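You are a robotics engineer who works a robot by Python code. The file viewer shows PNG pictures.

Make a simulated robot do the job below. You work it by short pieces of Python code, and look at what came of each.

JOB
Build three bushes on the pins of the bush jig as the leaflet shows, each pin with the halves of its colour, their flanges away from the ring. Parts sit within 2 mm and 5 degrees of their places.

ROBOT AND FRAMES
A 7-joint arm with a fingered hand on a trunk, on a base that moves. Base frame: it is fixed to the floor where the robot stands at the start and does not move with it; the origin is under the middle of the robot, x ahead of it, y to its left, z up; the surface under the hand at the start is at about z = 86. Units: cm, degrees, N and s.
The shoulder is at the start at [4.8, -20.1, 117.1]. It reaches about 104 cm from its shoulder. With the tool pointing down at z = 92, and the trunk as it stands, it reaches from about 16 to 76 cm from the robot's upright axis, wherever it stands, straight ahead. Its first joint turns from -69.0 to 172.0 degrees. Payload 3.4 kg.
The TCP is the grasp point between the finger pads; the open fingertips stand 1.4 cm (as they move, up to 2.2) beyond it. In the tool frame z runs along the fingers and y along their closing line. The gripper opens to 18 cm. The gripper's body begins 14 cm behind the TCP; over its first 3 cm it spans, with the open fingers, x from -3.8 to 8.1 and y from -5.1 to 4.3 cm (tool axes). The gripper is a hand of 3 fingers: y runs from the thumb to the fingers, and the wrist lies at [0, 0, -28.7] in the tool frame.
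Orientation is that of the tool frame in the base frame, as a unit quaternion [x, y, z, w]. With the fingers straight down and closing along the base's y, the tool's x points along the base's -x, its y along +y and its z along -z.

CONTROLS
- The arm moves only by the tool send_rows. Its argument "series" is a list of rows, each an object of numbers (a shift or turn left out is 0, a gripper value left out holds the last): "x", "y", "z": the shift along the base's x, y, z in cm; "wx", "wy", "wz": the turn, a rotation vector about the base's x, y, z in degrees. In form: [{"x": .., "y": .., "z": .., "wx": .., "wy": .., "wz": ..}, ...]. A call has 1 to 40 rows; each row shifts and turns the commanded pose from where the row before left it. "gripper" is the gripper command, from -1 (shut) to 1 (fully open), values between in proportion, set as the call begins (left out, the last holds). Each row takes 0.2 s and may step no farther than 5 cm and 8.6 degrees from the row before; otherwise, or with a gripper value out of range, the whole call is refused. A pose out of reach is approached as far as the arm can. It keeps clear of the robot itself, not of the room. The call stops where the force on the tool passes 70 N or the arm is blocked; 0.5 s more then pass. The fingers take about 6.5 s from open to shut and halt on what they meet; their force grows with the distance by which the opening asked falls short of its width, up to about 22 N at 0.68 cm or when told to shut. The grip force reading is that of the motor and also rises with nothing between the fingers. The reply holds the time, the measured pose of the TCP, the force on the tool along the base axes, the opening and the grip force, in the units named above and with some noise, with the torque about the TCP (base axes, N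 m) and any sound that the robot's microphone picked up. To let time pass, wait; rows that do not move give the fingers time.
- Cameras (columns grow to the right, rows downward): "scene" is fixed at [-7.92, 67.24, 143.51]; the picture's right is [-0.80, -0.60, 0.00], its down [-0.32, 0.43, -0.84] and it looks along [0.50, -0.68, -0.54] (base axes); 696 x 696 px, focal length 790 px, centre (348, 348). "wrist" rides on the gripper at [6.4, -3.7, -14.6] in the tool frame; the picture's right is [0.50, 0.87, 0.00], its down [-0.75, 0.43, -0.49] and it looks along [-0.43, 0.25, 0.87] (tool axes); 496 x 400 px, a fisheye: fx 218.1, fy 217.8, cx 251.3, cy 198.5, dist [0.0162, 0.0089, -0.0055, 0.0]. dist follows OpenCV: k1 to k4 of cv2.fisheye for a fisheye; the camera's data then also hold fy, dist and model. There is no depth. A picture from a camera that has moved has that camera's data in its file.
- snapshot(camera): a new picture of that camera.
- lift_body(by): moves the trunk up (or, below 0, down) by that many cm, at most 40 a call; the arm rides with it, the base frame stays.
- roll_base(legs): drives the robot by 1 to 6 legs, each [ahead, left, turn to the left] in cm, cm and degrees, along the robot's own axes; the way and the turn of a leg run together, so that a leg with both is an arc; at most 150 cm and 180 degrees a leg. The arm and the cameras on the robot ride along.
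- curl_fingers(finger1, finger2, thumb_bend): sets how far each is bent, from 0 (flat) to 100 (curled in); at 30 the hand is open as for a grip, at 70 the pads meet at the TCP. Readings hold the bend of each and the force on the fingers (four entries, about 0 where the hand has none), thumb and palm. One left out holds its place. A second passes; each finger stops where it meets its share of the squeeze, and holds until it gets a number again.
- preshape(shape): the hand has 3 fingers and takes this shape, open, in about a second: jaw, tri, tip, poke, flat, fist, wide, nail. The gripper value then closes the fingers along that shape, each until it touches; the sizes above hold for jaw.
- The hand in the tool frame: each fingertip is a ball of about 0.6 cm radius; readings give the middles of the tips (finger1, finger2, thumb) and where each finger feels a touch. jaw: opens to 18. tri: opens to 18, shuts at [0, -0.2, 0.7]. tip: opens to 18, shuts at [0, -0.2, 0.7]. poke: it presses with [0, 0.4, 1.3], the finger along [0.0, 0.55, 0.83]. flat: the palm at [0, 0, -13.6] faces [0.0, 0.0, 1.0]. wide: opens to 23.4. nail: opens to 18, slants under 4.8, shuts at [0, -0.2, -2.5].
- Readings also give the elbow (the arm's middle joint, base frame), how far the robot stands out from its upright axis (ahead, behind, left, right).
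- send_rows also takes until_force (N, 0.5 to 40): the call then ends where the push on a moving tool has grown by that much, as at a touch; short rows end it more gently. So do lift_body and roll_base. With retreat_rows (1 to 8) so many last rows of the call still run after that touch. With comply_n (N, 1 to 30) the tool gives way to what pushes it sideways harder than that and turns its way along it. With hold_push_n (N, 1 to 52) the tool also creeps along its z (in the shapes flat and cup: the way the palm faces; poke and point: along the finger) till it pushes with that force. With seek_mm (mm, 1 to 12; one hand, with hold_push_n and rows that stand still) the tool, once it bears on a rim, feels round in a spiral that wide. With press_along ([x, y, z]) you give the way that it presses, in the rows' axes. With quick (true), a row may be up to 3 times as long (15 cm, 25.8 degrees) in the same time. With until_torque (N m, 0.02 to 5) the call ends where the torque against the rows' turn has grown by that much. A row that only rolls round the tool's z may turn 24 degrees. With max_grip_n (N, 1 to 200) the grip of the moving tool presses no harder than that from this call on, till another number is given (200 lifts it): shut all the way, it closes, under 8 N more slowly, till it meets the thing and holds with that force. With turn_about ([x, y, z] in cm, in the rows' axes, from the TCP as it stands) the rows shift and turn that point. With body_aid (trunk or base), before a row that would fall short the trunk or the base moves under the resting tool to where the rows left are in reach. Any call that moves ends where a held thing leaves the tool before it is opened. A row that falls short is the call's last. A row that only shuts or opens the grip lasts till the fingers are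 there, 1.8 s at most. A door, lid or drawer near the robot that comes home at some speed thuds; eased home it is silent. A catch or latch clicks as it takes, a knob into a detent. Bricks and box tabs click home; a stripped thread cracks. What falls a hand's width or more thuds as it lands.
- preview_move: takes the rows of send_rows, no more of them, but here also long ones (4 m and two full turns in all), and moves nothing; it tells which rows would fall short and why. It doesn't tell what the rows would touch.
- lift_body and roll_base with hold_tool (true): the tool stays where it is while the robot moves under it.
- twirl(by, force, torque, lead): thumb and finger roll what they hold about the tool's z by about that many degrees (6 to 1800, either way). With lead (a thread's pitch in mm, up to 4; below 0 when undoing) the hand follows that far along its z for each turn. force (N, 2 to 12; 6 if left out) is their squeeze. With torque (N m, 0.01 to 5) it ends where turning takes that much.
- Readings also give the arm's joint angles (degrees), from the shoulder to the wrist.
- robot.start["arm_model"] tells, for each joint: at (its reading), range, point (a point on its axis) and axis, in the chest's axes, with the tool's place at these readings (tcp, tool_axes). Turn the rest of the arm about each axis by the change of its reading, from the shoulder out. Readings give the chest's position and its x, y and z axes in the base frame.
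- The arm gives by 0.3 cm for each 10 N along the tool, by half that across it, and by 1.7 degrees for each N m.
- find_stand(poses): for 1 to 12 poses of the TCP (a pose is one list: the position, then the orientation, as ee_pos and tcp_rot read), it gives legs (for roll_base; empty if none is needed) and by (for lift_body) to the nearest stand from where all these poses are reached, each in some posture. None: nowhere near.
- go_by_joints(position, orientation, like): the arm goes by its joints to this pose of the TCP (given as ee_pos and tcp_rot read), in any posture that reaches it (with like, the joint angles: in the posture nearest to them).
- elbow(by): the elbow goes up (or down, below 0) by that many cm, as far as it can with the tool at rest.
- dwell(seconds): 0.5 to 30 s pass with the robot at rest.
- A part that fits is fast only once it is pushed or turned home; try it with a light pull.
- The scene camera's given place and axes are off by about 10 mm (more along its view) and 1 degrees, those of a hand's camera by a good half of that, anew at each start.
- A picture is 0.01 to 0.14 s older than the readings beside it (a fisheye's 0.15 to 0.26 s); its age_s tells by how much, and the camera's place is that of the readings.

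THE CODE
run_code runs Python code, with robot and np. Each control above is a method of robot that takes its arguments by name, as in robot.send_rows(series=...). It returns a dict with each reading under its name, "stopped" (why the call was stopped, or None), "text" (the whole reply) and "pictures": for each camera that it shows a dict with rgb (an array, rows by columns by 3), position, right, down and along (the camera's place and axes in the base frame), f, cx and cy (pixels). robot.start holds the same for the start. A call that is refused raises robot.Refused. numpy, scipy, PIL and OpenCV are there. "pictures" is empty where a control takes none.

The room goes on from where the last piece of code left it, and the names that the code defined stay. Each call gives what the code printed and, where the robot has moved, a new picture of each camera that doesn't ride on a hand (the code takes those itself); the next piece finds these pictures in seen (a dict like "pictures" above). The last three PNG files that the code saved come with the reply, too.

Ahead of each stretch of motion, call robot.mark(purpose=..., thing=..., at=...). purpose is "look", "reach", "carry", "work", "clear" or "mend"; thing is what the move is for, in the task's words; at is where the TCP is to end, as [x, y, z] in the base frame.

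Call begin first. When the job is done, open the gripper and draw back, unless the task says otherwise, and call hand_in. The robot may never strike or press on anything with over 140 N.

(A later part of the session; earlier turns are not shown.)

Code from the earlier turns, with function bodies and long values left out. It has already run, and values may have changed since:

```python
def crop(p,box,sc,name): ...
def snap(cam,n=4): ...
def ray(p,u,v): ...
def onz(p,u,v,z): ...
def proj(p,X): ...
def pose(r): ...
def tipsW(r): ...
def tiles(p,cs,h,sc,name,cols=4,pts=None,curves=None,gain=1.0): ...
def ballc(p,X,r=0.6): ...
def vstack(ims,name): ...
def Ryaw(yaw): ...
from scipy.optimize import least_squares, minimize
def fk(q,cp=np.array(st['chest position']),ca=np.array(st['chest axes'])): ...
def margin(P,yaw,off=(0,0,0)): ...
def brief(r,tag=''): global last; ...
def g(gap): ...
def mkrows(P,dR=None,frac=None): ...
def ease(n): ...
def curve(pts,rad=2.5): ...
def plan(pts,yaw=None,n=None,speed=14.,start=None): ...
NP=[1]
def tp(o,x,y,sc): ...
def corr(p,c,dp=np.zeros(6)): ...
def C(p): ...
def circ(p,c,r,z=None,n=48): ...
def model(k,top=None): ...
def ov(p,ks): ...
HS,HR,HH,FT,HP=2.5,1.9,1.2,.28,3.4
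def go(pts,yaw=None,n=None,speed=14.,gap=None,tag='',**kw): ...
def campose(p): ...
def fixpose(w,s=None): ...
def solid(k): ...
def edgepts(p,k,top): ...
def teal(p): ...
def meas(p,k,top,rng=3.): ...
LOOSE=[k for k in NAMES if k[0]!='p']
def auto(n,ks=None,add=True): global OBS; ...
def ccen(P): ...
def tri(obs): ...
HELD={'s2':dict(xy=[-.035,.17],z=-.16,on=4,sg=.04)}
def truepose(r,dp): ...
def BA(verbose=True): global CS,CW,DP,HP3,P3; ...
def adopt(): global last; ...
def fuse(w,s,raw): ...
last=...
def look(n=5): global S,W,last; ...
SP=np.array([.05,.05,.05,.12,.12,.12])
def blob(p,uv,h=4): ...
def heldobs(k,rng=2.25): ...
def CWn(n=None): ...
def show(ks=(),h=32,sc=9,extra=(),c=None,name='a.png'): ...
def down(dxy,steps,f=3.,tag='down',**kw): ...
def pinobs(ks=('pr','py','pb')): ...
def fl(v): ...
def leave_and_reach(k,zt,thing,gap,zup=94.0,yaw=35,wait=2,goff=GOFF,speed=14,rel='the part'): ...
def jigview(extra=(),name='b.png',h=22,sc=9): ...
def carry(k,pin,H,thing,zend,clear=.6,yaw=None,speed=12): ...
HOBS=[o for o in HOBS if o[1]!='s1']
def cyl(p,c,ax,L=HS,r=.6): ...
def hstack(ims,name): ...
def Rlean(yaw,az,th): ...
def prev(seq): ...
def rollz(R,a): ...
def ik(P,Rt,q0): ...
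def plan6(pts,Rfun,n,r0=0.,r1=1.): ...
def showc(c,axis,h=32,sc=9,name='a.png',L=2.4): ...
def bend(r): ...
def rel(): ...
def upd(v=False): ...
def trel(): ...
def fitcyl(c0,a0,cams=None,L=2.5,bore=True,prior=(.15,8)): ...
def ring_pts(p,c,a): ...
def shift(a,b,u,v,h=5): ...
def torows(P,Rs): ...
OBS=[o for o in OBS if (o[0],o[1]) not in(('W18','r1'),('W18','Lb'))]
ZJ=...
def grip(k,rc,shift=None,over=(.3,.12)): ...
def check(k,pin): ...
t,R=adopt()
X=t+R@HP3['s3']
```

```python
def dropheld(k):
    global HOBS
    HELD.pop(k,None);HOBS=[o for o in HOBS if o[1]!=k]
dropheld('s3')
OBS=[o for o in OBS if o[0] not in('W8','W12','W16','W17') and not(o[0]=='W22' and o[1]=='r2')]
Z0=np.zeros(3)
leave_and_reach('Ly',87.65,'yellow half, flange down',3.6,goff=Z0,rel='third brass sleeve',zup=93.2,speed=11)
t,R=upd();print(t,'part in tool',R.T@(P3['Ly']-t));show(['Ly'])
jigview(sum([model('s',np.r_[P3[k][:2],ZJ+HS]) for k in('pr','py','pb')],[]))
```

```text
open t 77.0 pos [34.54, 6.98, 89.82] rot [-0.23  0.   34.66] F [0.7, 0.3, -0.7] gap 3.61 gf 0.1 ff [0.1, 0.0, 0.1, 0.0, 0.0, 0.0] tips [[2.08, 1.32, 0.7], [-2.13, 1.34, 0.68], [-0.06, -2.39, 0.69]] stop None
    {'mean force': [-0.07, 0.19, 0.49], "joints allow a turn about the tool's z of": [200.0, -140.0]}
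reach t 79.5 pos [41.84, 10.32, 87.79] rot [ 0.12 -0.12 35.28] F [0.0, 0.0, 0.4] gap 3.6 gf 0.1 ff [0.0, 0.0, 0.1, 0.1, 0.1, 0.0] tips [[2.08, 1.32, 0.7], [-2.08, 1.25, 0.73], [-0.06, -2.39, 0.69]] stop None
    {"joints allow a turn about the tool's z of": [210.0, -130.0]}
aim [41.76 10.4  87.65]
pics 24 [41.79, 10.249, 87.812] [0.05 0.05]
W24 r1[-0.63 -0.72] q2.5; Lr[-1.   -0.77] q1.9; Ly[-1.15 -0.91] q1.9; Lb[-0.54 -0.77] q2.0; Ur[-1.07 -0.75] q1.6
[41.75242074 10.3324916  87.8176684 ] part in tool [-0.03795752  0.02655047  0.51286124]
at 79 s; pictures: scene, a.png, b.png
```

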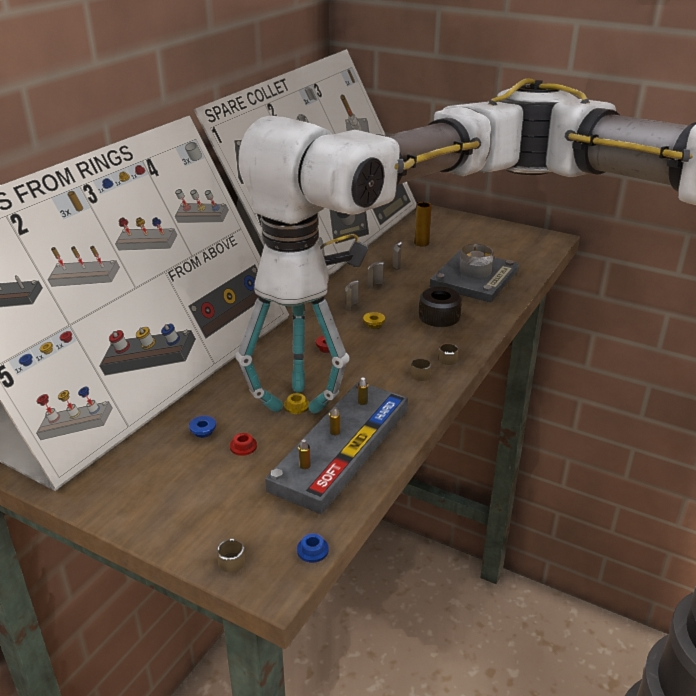

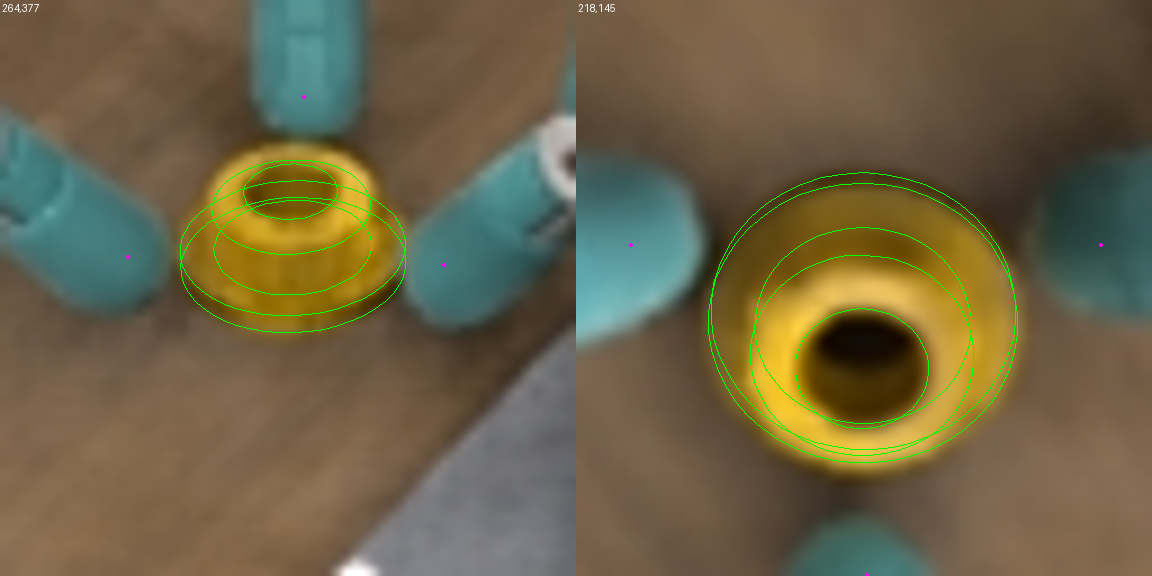

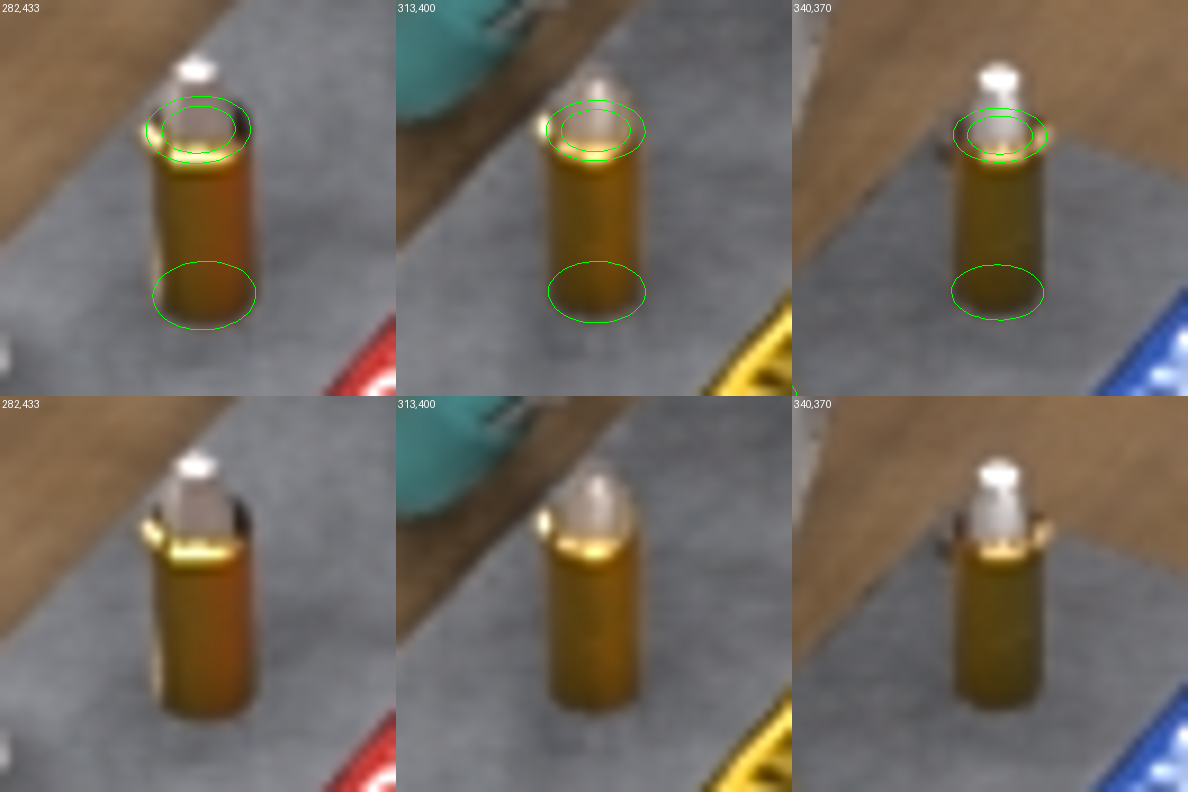

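```python
def settle(k,zt,gap,tol=(.18,.09)):
    t,R=pose(last);d=np.r_[P3[k][:2],zt]-t;print('settle',d.round(2))
    if np.hypot(*d[:2])>tol[0] or abs(d[2])>tol[1]:
        r=robot.send_rows(series=[dict(x=float(d[0]),y=float(d[1]),z=float(d[2]))],gripper=g(gap));brief(r,'settle')
settle('Ly',87.66,3.0)
ok=grip('Ly',1.52)
```

```text
settle [ 0.02  0.04 -0.16]
settle t 80.2 pos [41.66, 10.38, 87.55] rot [ 0.12 -0.12 35.28] F [0.0, -0.4, 0.8] gap 2.96 gf 0.1 ff [0.2, 0.1, 0.0, 0.0, 0.1, 0.0] tips [[1.56, 0.94, 0.58], [-1.65, 0.86, 0.59], [0.01, -1.95, 0.65]] stop None
    {"joints allow a turn about the tool's z of": [210.0, -130.0]}
grip t 81.4 pos [41.78, 10.37, 87.78] rot [ 0.23 -0.12 35.28] F [-0.4, 0.7, 3.7] gap 1.13 gf 6.6 ff [5.2, 5.9, 0.0, 0.0, 2.4, 0.0] tips [[1.41, 0.7, 0.78], [-1.34, 0.81, 0.66], [-0.03, -1.58, 0.74]] stop None
    {'mean force': [0.02, 0.15, 2.65], 'touch': [[1.19, 0.63, 1.23], [-1.21, 0.63, 1.28], [0.0, -1.08, 0.77]]}
pics 25 [41.818, 10.37, 87.731] [0.05 0.15]
centre [ 0.   -0.01] 1.57 True
W25 r1[-0.02 -0.47] q2.7; Lr[-0.14  0.3 ] q2.0; Lb[0.45 0.26] q2.1; Ur[-1.01  0.02] q1.5
touch centre [-0.01  0.2 ] 1.28
held S [-0.22  0.93] 1.7 0.5
held W [-0.48 -0.95] 2.1 0.63
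H [-0.    0.05  0.35] hand [41.8  10.39 87.68]
at 81 s; pictures: scene, b.png
```

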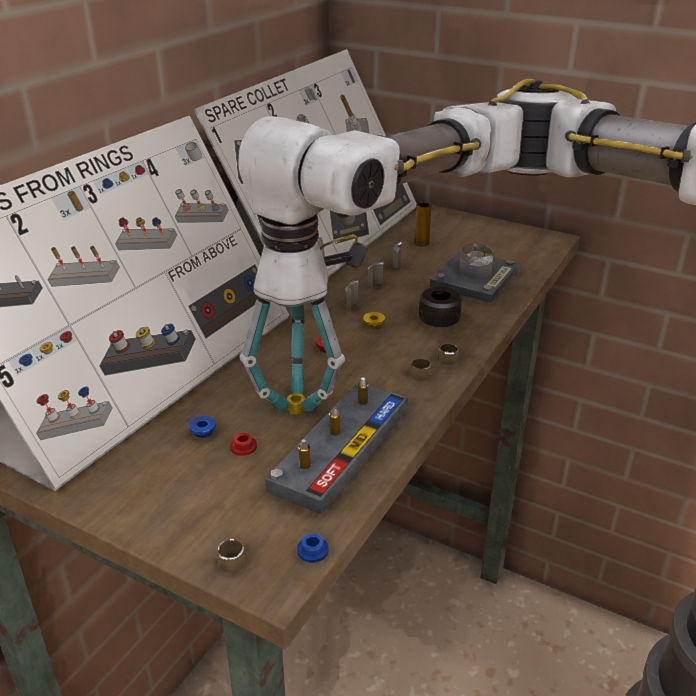

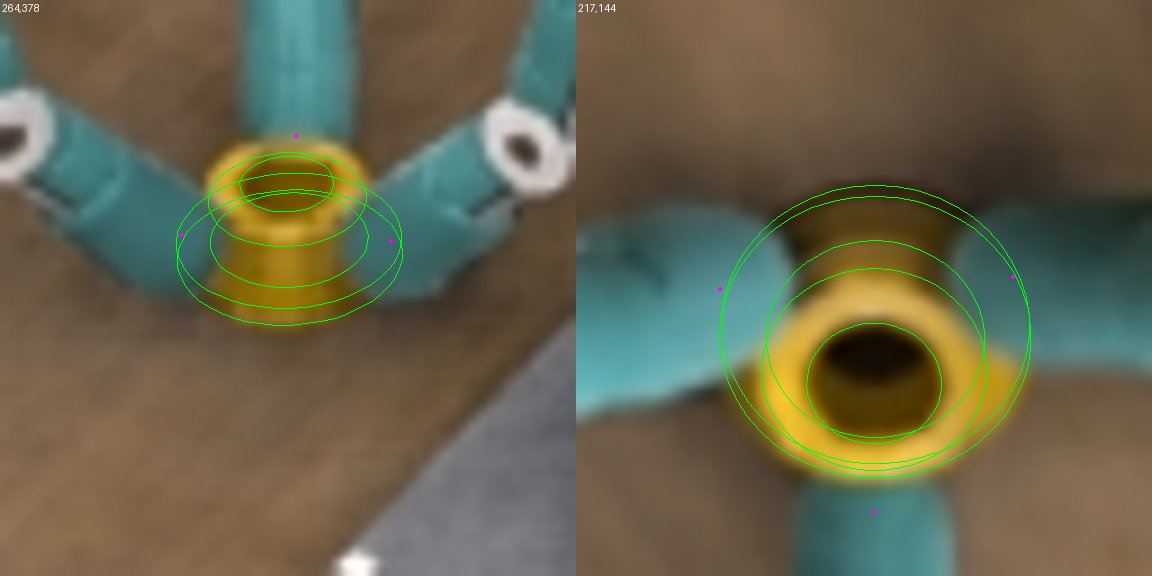

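```python
HH=1.25
def check(k,pin):
    look();auto('W%d'%NP[0])
    c,_=ccen(last['fingertips']);z=HP3[k][2];h0=HP3[k].copy();dropheld(k);HELD[k]=dict(xy=h0[:2].tolist(),z=z,on=None,sg=.15)
    heldobs(k);BA(False);t,R=adopt();print('H',h0.round(2),'->',HP3[k].round(2),'DP',DP[NP[0]].round(2))
    X=t+R@HP3[k];print('top',X.round(2),'pin',P3[pin].round(2),'d',(P3[pin]-X).round(2));show([pin],extra=model(k,X)+model('s',np.r_[P3[pin][:2],ZJ+HS]),h=32,sc=9);show([],name='b.png',h=32,sc=9);return X
X=carry('Ly','py',HH,'yellow lower half, onto the yellow pin',89.3,speed=10)
```

```text
carry t 83.9 pos [33.49, 13.3, 93.5] rot [ 0.12 -0.12 35.28] F [-0.5, 0.5, 0.1] gap 1.14 gf 5.3 ff [2.8, 3.6, 0.0, 0.0, 3.4, 0.0] tips [[1.3, 0.88, 0.73], [-1.34, 0.81, 0.66], [0.05, -1.57, 0.74]] stop None
    {'touch': [[0.98, 0.68, 1.03], [-1.15, 0.53, 1.0], [-0.01, -1.18, 0.92]], "joints allow a turn about the tool's z of": [190.0, -150.0]}
pics 26 [33.504, 13.34, 93.501] [0.05 0.08]
W26 r1[ 0.32 -0.26] q2.9; Lr[ 0.43 -0.37] q1.7; Ur[ 0.54 -0.58] q1.6; Ub[ 0.1  -0.61] q1.7
held S [-0.92  0.36] 2.5 0.58
held W [-0.81 -0.36] 1.6 0.64
H [-0.    0.05  0.35] -> [-0.06  0.    0.47] DP [ 0.04  0.01  0.02 -0.   -0.07  0.04]
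top [33.6  13.39 93.05] pin [33.53 13.45 91.43] d [-0.06  0.06 -1.62]
at 84 s; pictures: scene, a.png, b.png
```

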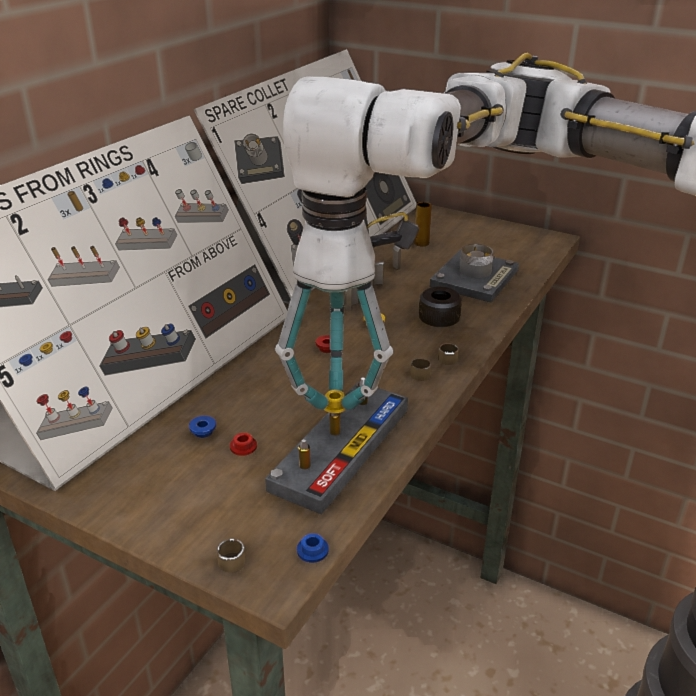

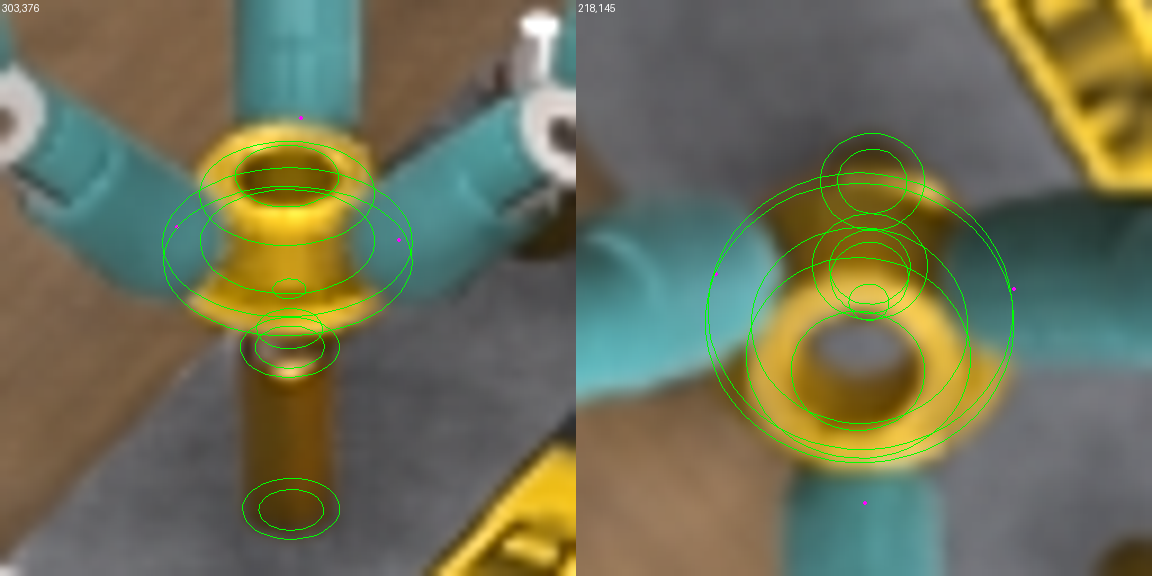

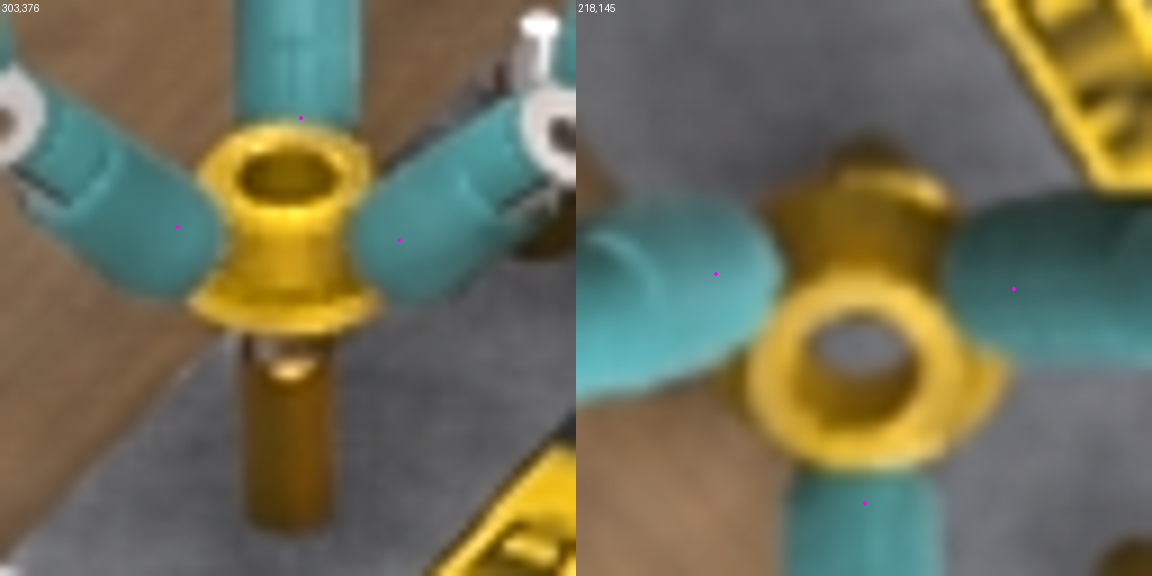

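```python
def prof(total,slow):
    # steps that are short near the given depths
    z=0;st=[]
    while z<total-1e-3:
        d=min(abs(z+.05-s) for s in slow+[total-.2]);s=float(np.clip(.08+.5*(d-.12),.08,.5));s=min(s,.15+.15*len(st),total-z);st.append(s);z+=s
    return st
def insert(k,pin,X,ztop,rims,f=3.,extra=.25,d=None):
    d=(P3[pin]-X)[:2] if d is None else d
    r=down(d,prof(X[2]-ztop+extra,[X[2]-z for z in rims]),f=f)
    return after(k,pin,ztop)
def after(k,pin,ztop):
    look();auto('W%d'%NP[0]);BA(False);DP.setdefault(NP[0],np.zeros(6));t,R=adopt();X=t+R@HP3[k];print('top',X.round(2),'off',(X-np.r_[P3[pin][:2],ztop]).round(2))
    show([],extra=model(k,np.r_[P3[pin][:2],ztop]));show([],name='b.png');return X
X=insert('Ly','py',X,ZJ+HH,[ZJ+HS+HH])
```

```text
down t 86.2 pos [33.42, 13.47, 92.37] rot [ 0.12 -0.12 35.28] F [0.4, -0.5, 0.3] gap 1.24 gf 3.6 ff [2.4, 3.0, 0.1, 0.0, 1.8, 0.1] tips [[1.27, 0.72, 0.66], [-1.3, 0.75, 0.79], [-0.08, -1.69, 0.64]] stop stopped in row 9: the force on the tool changed by as much as was asked; the commanded pose now lies on the row's line, as far along as the tool got
    {'touch': [[1.01, 0.56, 0.93], [-1.01, 0.46, 1.01], [0.04, -1.22, 0.89]], "joints allow a turn about the tool's z of": [190.0, -150.0], 'stopped in row 9': "the force on the tool changed by as much as was asked; the commanded pose now lies on the row's line, as far along as the tool got"}
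went 1.16 of 4.0
pics 27 [33.426, 13.463, 92.282] [0.03 0.01]
W27 r1[ 2.19 -0.33] q2.7; Lr[-0.21  0.5 ] q1.6; Ur[-0.44  0.08] q1.5; Ub[0.2  0.33] q1.8
top [33.49 13.52 91.75] off [-0.03  0.07  2.45]
at 86 s; pictures: scene, a.png, b.png
```

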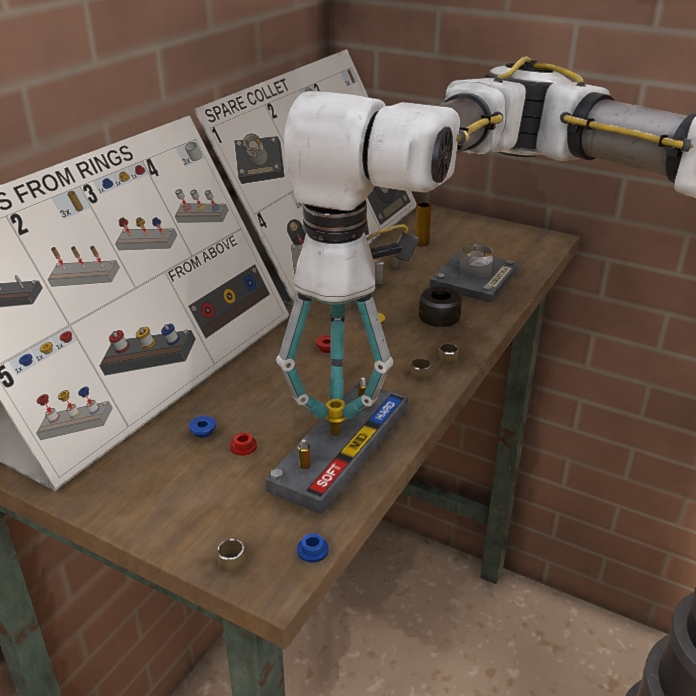

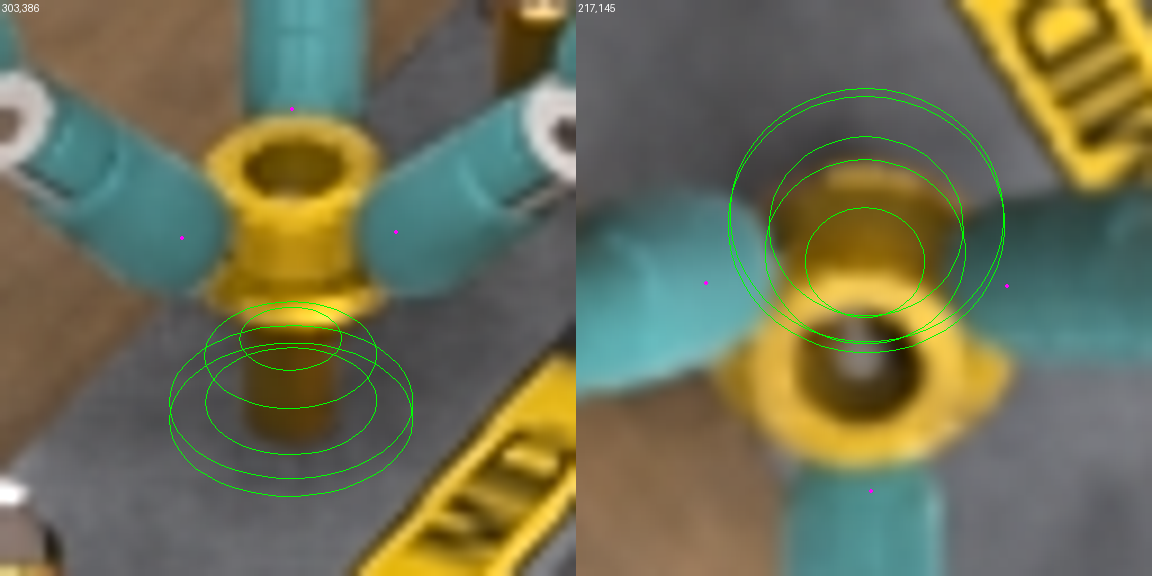

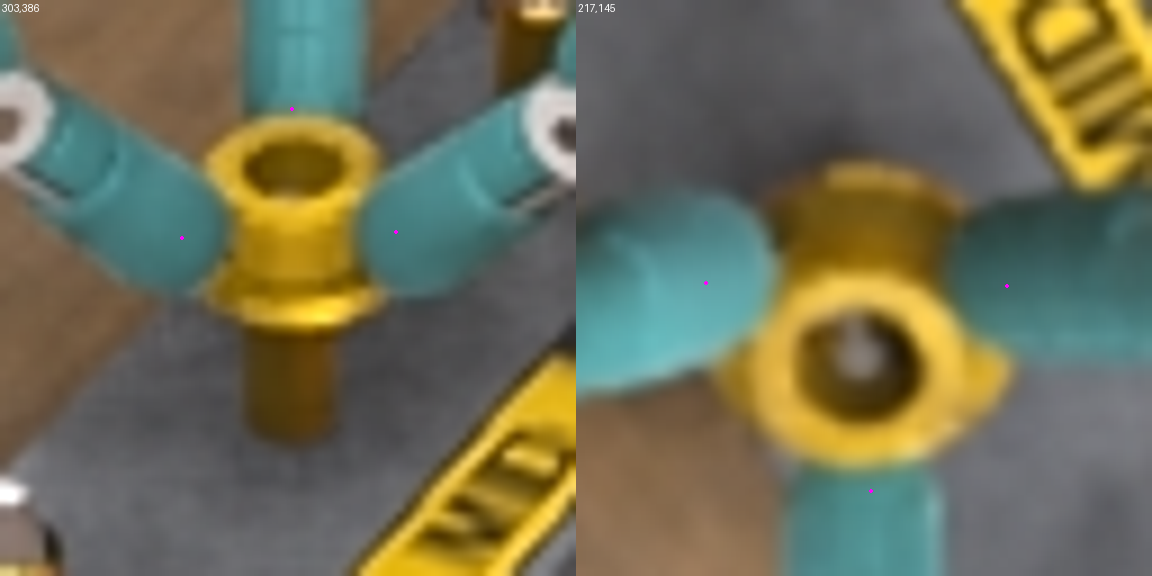

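```python
rows=[dict(x=.04,y=.06,z=0.)]+[dict(z=-s) for s in[.05,.07,.08,.08,.1,.1,.15,.2,.3,.4,.4,.3,.2,.1,.08,.08,.08]]
r=robot.send_rows(series=rows,until_force=6);brief(r)
X=after('Ly','py',ZJ+HH)
```

```text
t 90.1 pos [33.33, 13.43, 89.67] rot [ 0.12 -0.12 35.28] F [0.7, -0.8, 2.5] gap 1.12 gf 6.4 ff [4.2, 4.5, 0.1, 0.1, 3.4, 0.1] tips [[1.27, 0.72, 0.66], [-1.41, 0.69, 0.74], [-0.02, -1.53, 0.66]] stop None
    {'touch': [[1.11, 0.74, 1.0], [-1.22, 0.54, 1.01], [-0.02, -1.01, 0.62]], "joints allow a turn about the tool's z of": [190.0, -150.0]}
pics 28 [33.329, 13.488, 89.673] [0.04 0.04]
W28 r1[-0.41 -0.95] q2.1; Lr[0.49 0.02] q1.8; Ur[ 0.49 -0.32] q1.6; Ub[ 0.39 -0.22] q1.8
top [33.41 13.5  89.23] off [-0.11  0.05 -0.07]
at 90 s; pictures: scene, a.png, b.png
```

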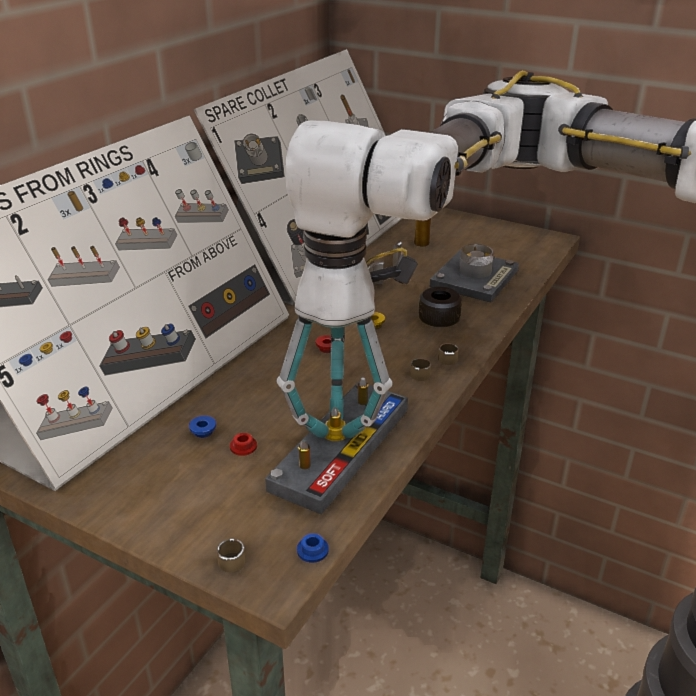

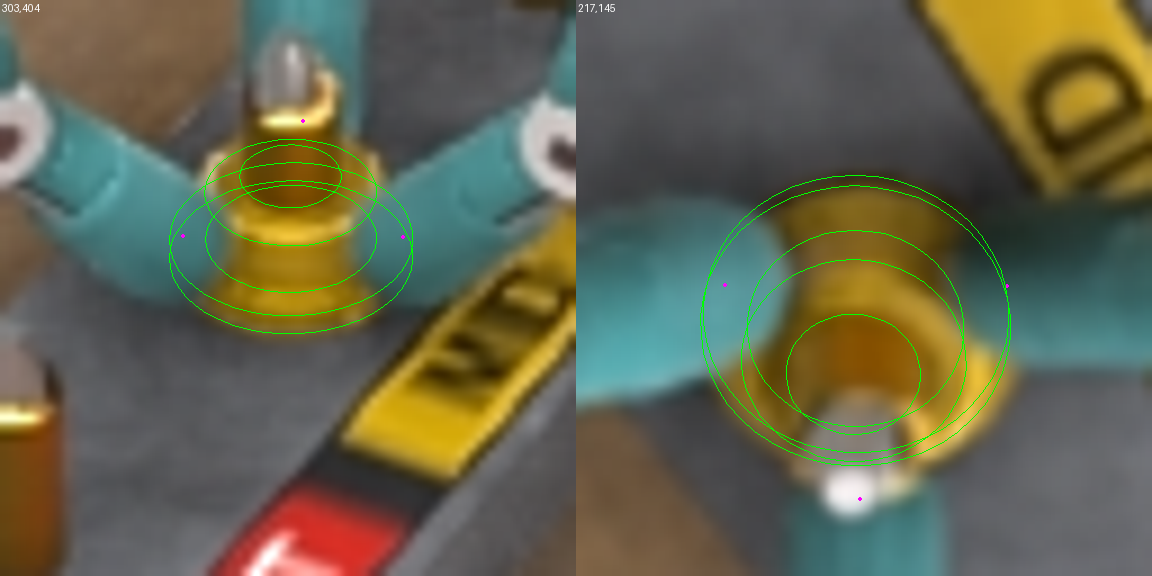

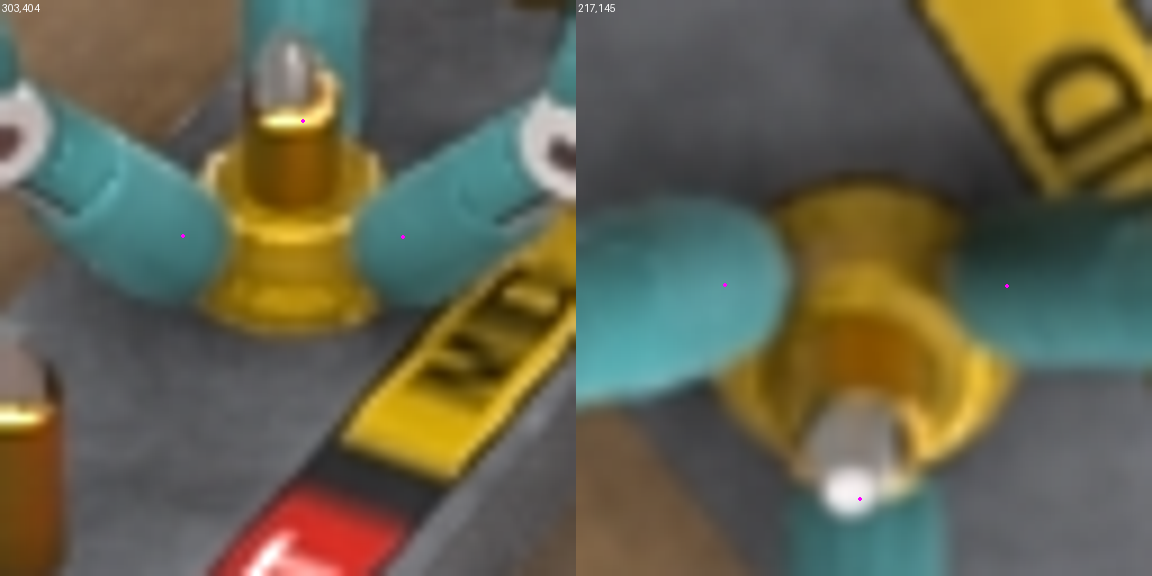

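```python
dropheld('Ly');OBS=[o for o in OBS if o[0] not in('W25','W27','W28') and not(o[1]=='r1' and o[0] in('W24','W26'))];BA(False)
def loc(k=None,h0=None,sg=(.15,.15,.15)):
    # true hand pose (and a held part's place in the hand) from the newest pictures
    n=NP[0];p=C(W);ob=[]
    for q in LOOSE:
        m=meas(p,q,P3[q])
        if m is not None and m[3]>.85 and m[2]>.9 and np.abs(m[1]).max()<3.5: ob.append((q,m[0],.22 if q[0] in'LU' else .6))
    ob+=[(q,uv,s) for q,uv,s in extraobs(p)]
    hob=[]
    def res(x):
        cw=corr(W,CW,x[:6]+1e-12);out=[x[:6]/SP]+[(proj(cw,P3[q])[0]-uv)/s for q,uv,s in ob]
        if k is not None:
            t,R=truepose(W['r'],x[:6]);out.append((x[6:]-h0)/sg)
            out+=[(proj(C(S) if nm=='S' else cw,t+R@x[6:])[0]-uv)/s for nm,uv,s in hob]
        return np.concatenate(out)
    x=np.r_[np.zeros(6),[] if k is None else h0];x=least_squares(res,x+1e-4,loss='soft_l1',f_scale=2).x
    if k is not None:
        t,R=truepose(W['r'],x[:6])
        for nm,pp,s in(('S',C(S),.3),('W',corr(W,CW,x[:6]),.25)):
            m=meas(pp,k,t+R@h0,2.25)
            if m is not None: hob.append((nm,m[0],s));print('held',nm,m[1].round(2),round(m[2],1),round(m[3],2),end='; ')
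        x=least_squares(res,x,loss='soft_l1',f_scale=2).x;HP3[k]=x[6:]
    DP[n]=x[:6];print('loc',[o[0] for o in ob],'dp',x[:6].round(2),'H',x[6:].round(2),'maxres',np.abs(res(x)[6:]).max().round(1) if len(res(x))>6 else None);return adopt()
def extraobs(p): return []
def upd(): look();return loc()
def grip(k,rc,over=(.3,.12)):
    r=robot.curl_fingers(finger1=bend(rc-over[0]),finger2=bend(rc-over[0]),thumb_bend=bend(rc-over[1]));brief(r,'grip')
    if k in LOOSE: LOOSE.remove(k)
    ok=np.array(r['finger forces'])[[0,1,4]].min()>1.0
    look();c,rad=ccen(last['fingertips']);print('centre',c.round(2),round(rad,2),ok)
    t,R=loc();z0=(R.T@(P3[k]-t))[2];t,R=loc(k,np.r_[c,z0],(.1,.1,.05));print('hand',t.round(2))
    show([],extra=model(k,t+R@HP3[k]),name='g.png');return ok
def check(k,pin):
    look();t,R=loc(k,HP3[k].copy())
    X=t+R@HP3[k];print('top',X.round(2),'pin',P3[pin].round(2),'d',(P3[pin]-X).round(2));show([pin],extra=model(k,X)+model('s',np.r_[P3[pin][:2],ZJ+HS]),h=32,sc=9);show([],name='b.png',h=32,sc=9);return X
def after(k,pin,ztop):
    t,R=upd();X=t+R@HP3[k];print('top',X.round(2),'off',(X-np.r_[P3[pin][:2],ztop]).round(2))
    show([],extra=model(k,np.r_[P3[pin][:2],ztop]));show([],name='b.png');return X
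leave_and_reach('Lr',87.7,'red half, flange down',3.6,goff=Z0,rel='yellow lower half',zup=93.2,speed=11)
t,R=upd();d=np.r_[P3['Lr'][:2],87.77]-t;print(t,d);show(['Lr'])
if np.hypot(*d[:2])<.45 and abs(d[2])<.35:
    settle('Lr',87.77,3.2,(.25,.1))
    if grip('Lr',1.52): X=carry('Lr','pr',HH,'red lower half, onto the red pin',89.3,speed=10)
```

```text
open t 91.5 pos [33.4, 13.66, 89.54] rot [ 0.12 -0.12 35.28] F [-0.7, 0.4, -0.5] gap 3.64 gf 0.0 ff [0.0, 0.1, 0.1, 0.0, 0.0, 0.0] tips [[2.14, 1.22, 0.65], [-2.25, 1.23, 0.73], [0.04, -2.31, 0.8]] stop None
    {'mean force': [0.11, -0.22, 1.56], "joints allow a turn about the tool's z of": [190.0, -150.0]}
reach t 94.1 pos [41.58, 19.73, 87.6] rot [ 0.12  0.23 34.66] F [0.3, -0.5, -1.2] gap 3.59 gf 0.0 ff [0.1, 0.0, 0.0, 0.0, 0.1, 0.1] tips [[2.14, 1.22, 0.65], [-2.06, 1.2, 0.69], [0.04, -2.31, 0.8]] stop None
    {"joints allow a turn about the tool's z of": [210.0, -140.0]}
aim [41.68 19.73 87.7 ]
pics 29 [41.59, 19.713, 87.562] [-0.32 -0.07]
loc ['r1', 'Lr', 'Lb', 'Ub'] dp [ 0.05  0.01  0.03  0.02  0.04 -0.08] H [] maxres 0.8
[41.63816241 19.72438407 87.59220428] [0.04615681 0.01028469 0.17779572]
settle [0.05 0.01 0.18]
settle t 94.8 pos [41.64, 19.82, 87.75] rot [ 0.12  0.23 34.66] F [-0.5, -0.4, -0.3] gap 3.25 gf 0.1 ff [0.1, 0.0, 0.0, 0.1, 0.1, 0.0] tips [[1.84, 1.26, 0.72], [-1.78, 1.06, 0.69], [0.03, -2.07, 0.66]] stop None
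    {"joints allow a turn about the tool's z of": [210.0, -140.0]}
grip t 96.2 pos [41.77, 19.71, 87.89] rot [ 0.12  0.23 34.66] F [0.8, 0.6, 1.9] gap 1.18 gf 6.0 ff [4.8, 4.2, 0.1, 0.1, 3.1, 0.0] tips [[1.41, 0.74, 0.77], [-1.22, 0.77, 0.78], [0.07, -1.55, 0.85]] stop None
    {'mean force': [0.03, 0.09, 0.93], 'touch': [[1.1, 0.61, 1.1], [-0.89, 0.66, 1.01], [-0.03, -1.08, 0.83]]}
pics 30 [41.799, 19.713, 87.887] [-0.3  -0.01]
centre [ 0.09 -0.02] 1.53 True
loc ['r1', 'Lb', 'Ub'] dp [-0.05  0.04 -0.14 -0.02 -0.02 -0.07] H [] maxres 1.0
held S [-0.58 -0.02] 1.8 0.58; held W [-0.63  0.24] 1.8 0.68; loc ['r1', 'Lb', 'Ub'] dp [-0.04  0.05 -0.15 -0.02 -0.   -0.06] H [ 0.03 -0.05  0.46] maxres 0.9
hand [41.75 19.76 87.74]
carry t 98.8 pos [32.85, 19.79, 93.86] rot [ 0.12  0.23 34.55] F [0.0, 0.0, 0.4] gap 1.17 gf 5.0 ff [4.0, 3.5, 0.1, 0.0, 3.0, 0.1] tips [[1.41, 0.74, 0.77], [-1.22, 0.77, 0.78], [-0.04, -1.5, 0.72]] stop None
    {'touch': [[0.98, 0.54, 0.97], [-0.89, 0.67, 0.95], [0.06, -0.98, 0.77]], "joints allow a turn about the tool's z of": [190.0, -150.0]}
pics 31 [32.814, 19.809, 93.874] [-0.32 -0.01]
held S [0.74 2.4 ] 1.8 0.49; held W [0.52 0.56] 1.4 0.67; loc ['r1', 'Ur'] dp [ 0.01 -0.   -0.01 -0.06 -0.17  0.22] H [-0.02  0.05  0.6 ] maxres 2.1
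top [32.82 19.86 93.27] pin [32.72 19.79 91.42] d [-0.1  -0.07 -1.85]
at 99 s; pictures: scene, g.png, a.png, b.png
```

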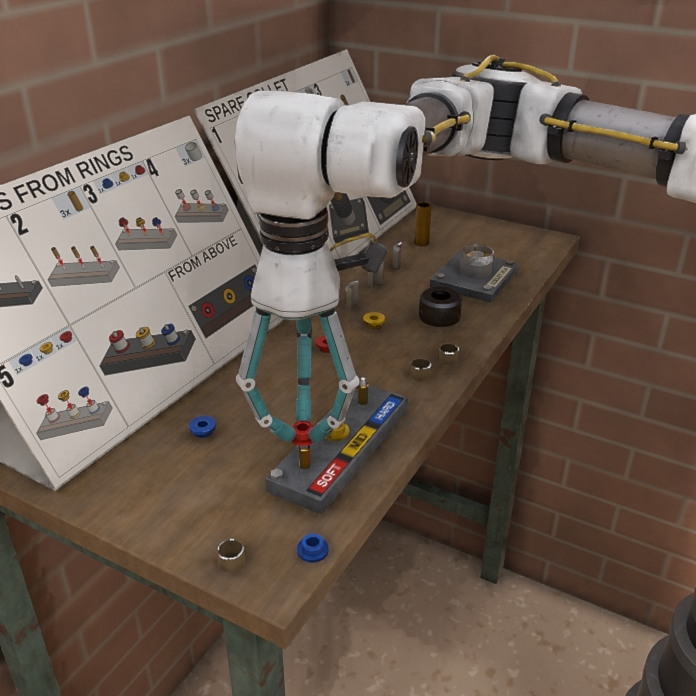

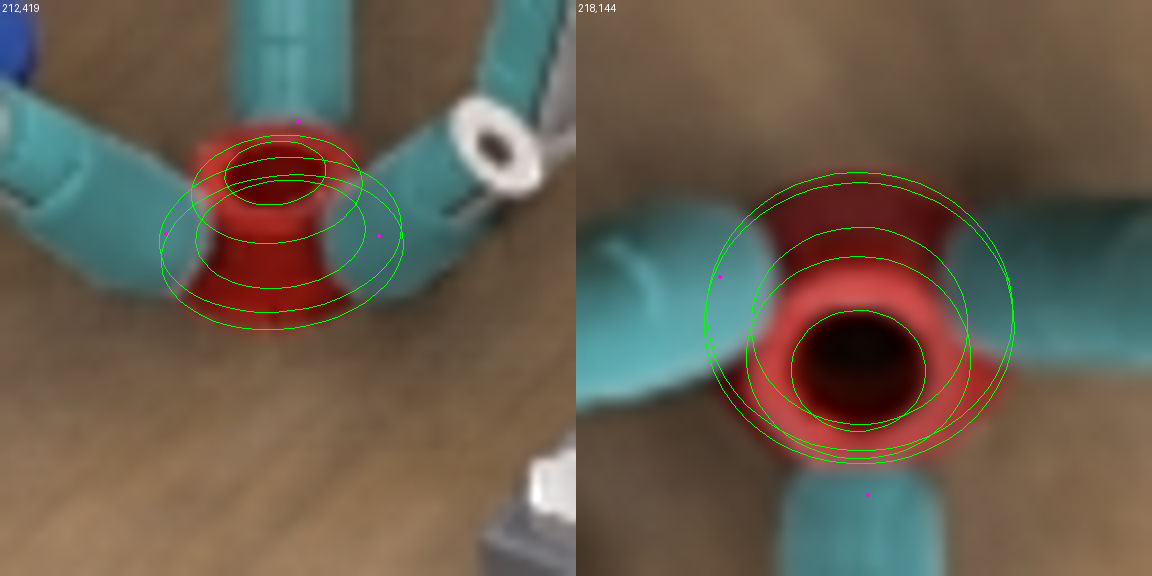

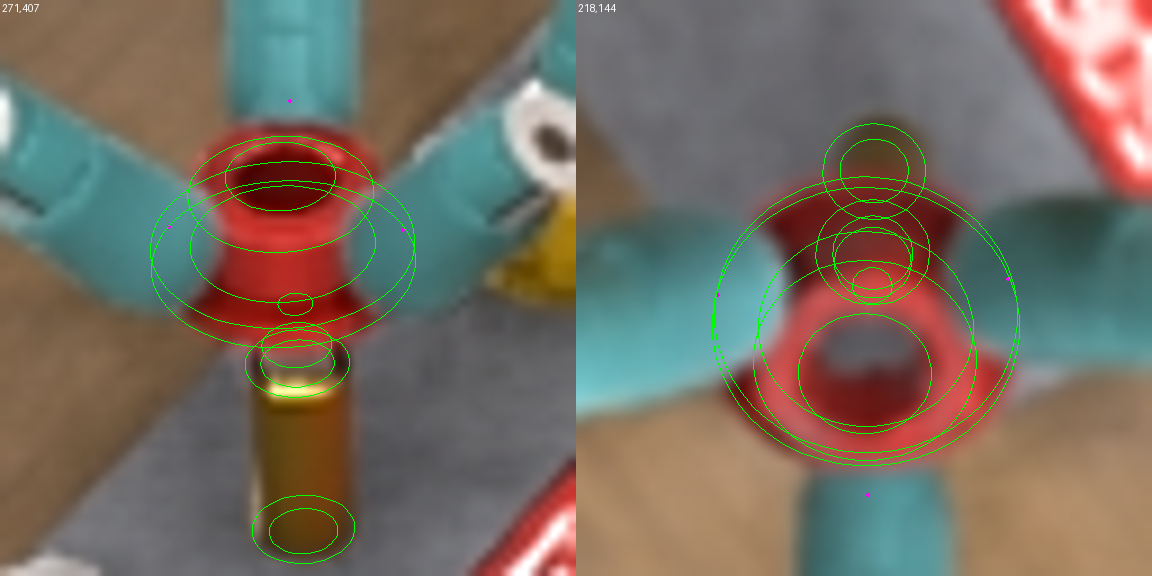

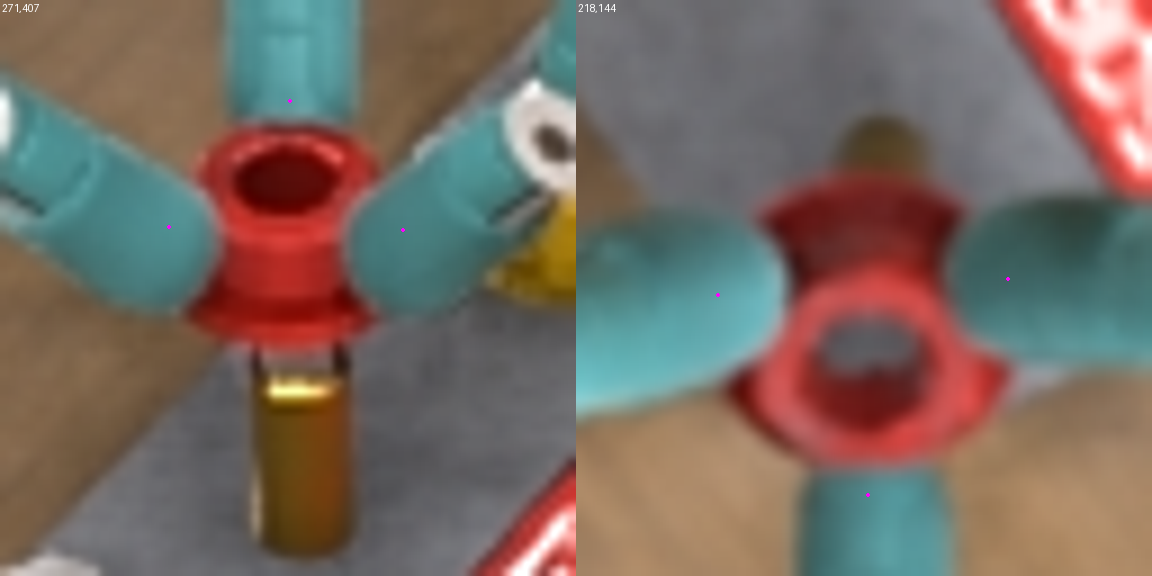

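```python
X=insert('Lr','pr',X,ZJ+HH,[ZJ+HS+HH],f=5,d=[-.13,-.04],extra=.3)
```

```text
down t 103.6 pos [32.57, 19.88, 89.89] rot [ 0.12  0.35 34.66] F [0.0, 0.0, 1.1] gap 1.18 gf 4.1 ff [3.1, 3.9, 0.0, 0.0, 1.2, 0.0] tips [[1.3, 0.76, 0.8], [-1.27, 0.88, 0.81], [-0.08, -1.67, 0.73]] stop stopped in row 21: the force on the tool changed by as much as was asked; the commanded pose now lies on the row's line, as far along as the tool got
    {'touch': [[1.03, 0.51, 0.92], [-1.02, 0.61, 1.03], [-0.02, -1.13, 0.73]], "joints allow a turn about the tool's z of": [190.0, -150.0], 'stopped in row 21': "the force on the tool changed by as much as was asked; the commanded pose now lies on the row's line, as far along as the tool got"}
went 3.98 of 4.27
pics 32 [32.59, 19.793, 89.867] [-0.38 -0.01]
loc ['r1'] dp [-0.01 -0.01 -0.02 -0.03  0.    0.02] H [] maxres 0.8
top [32.57 19.83 89.25] off [-0.15  0.04 -0.05]
at 104 s; pictures: scene, a.png, b.png
```

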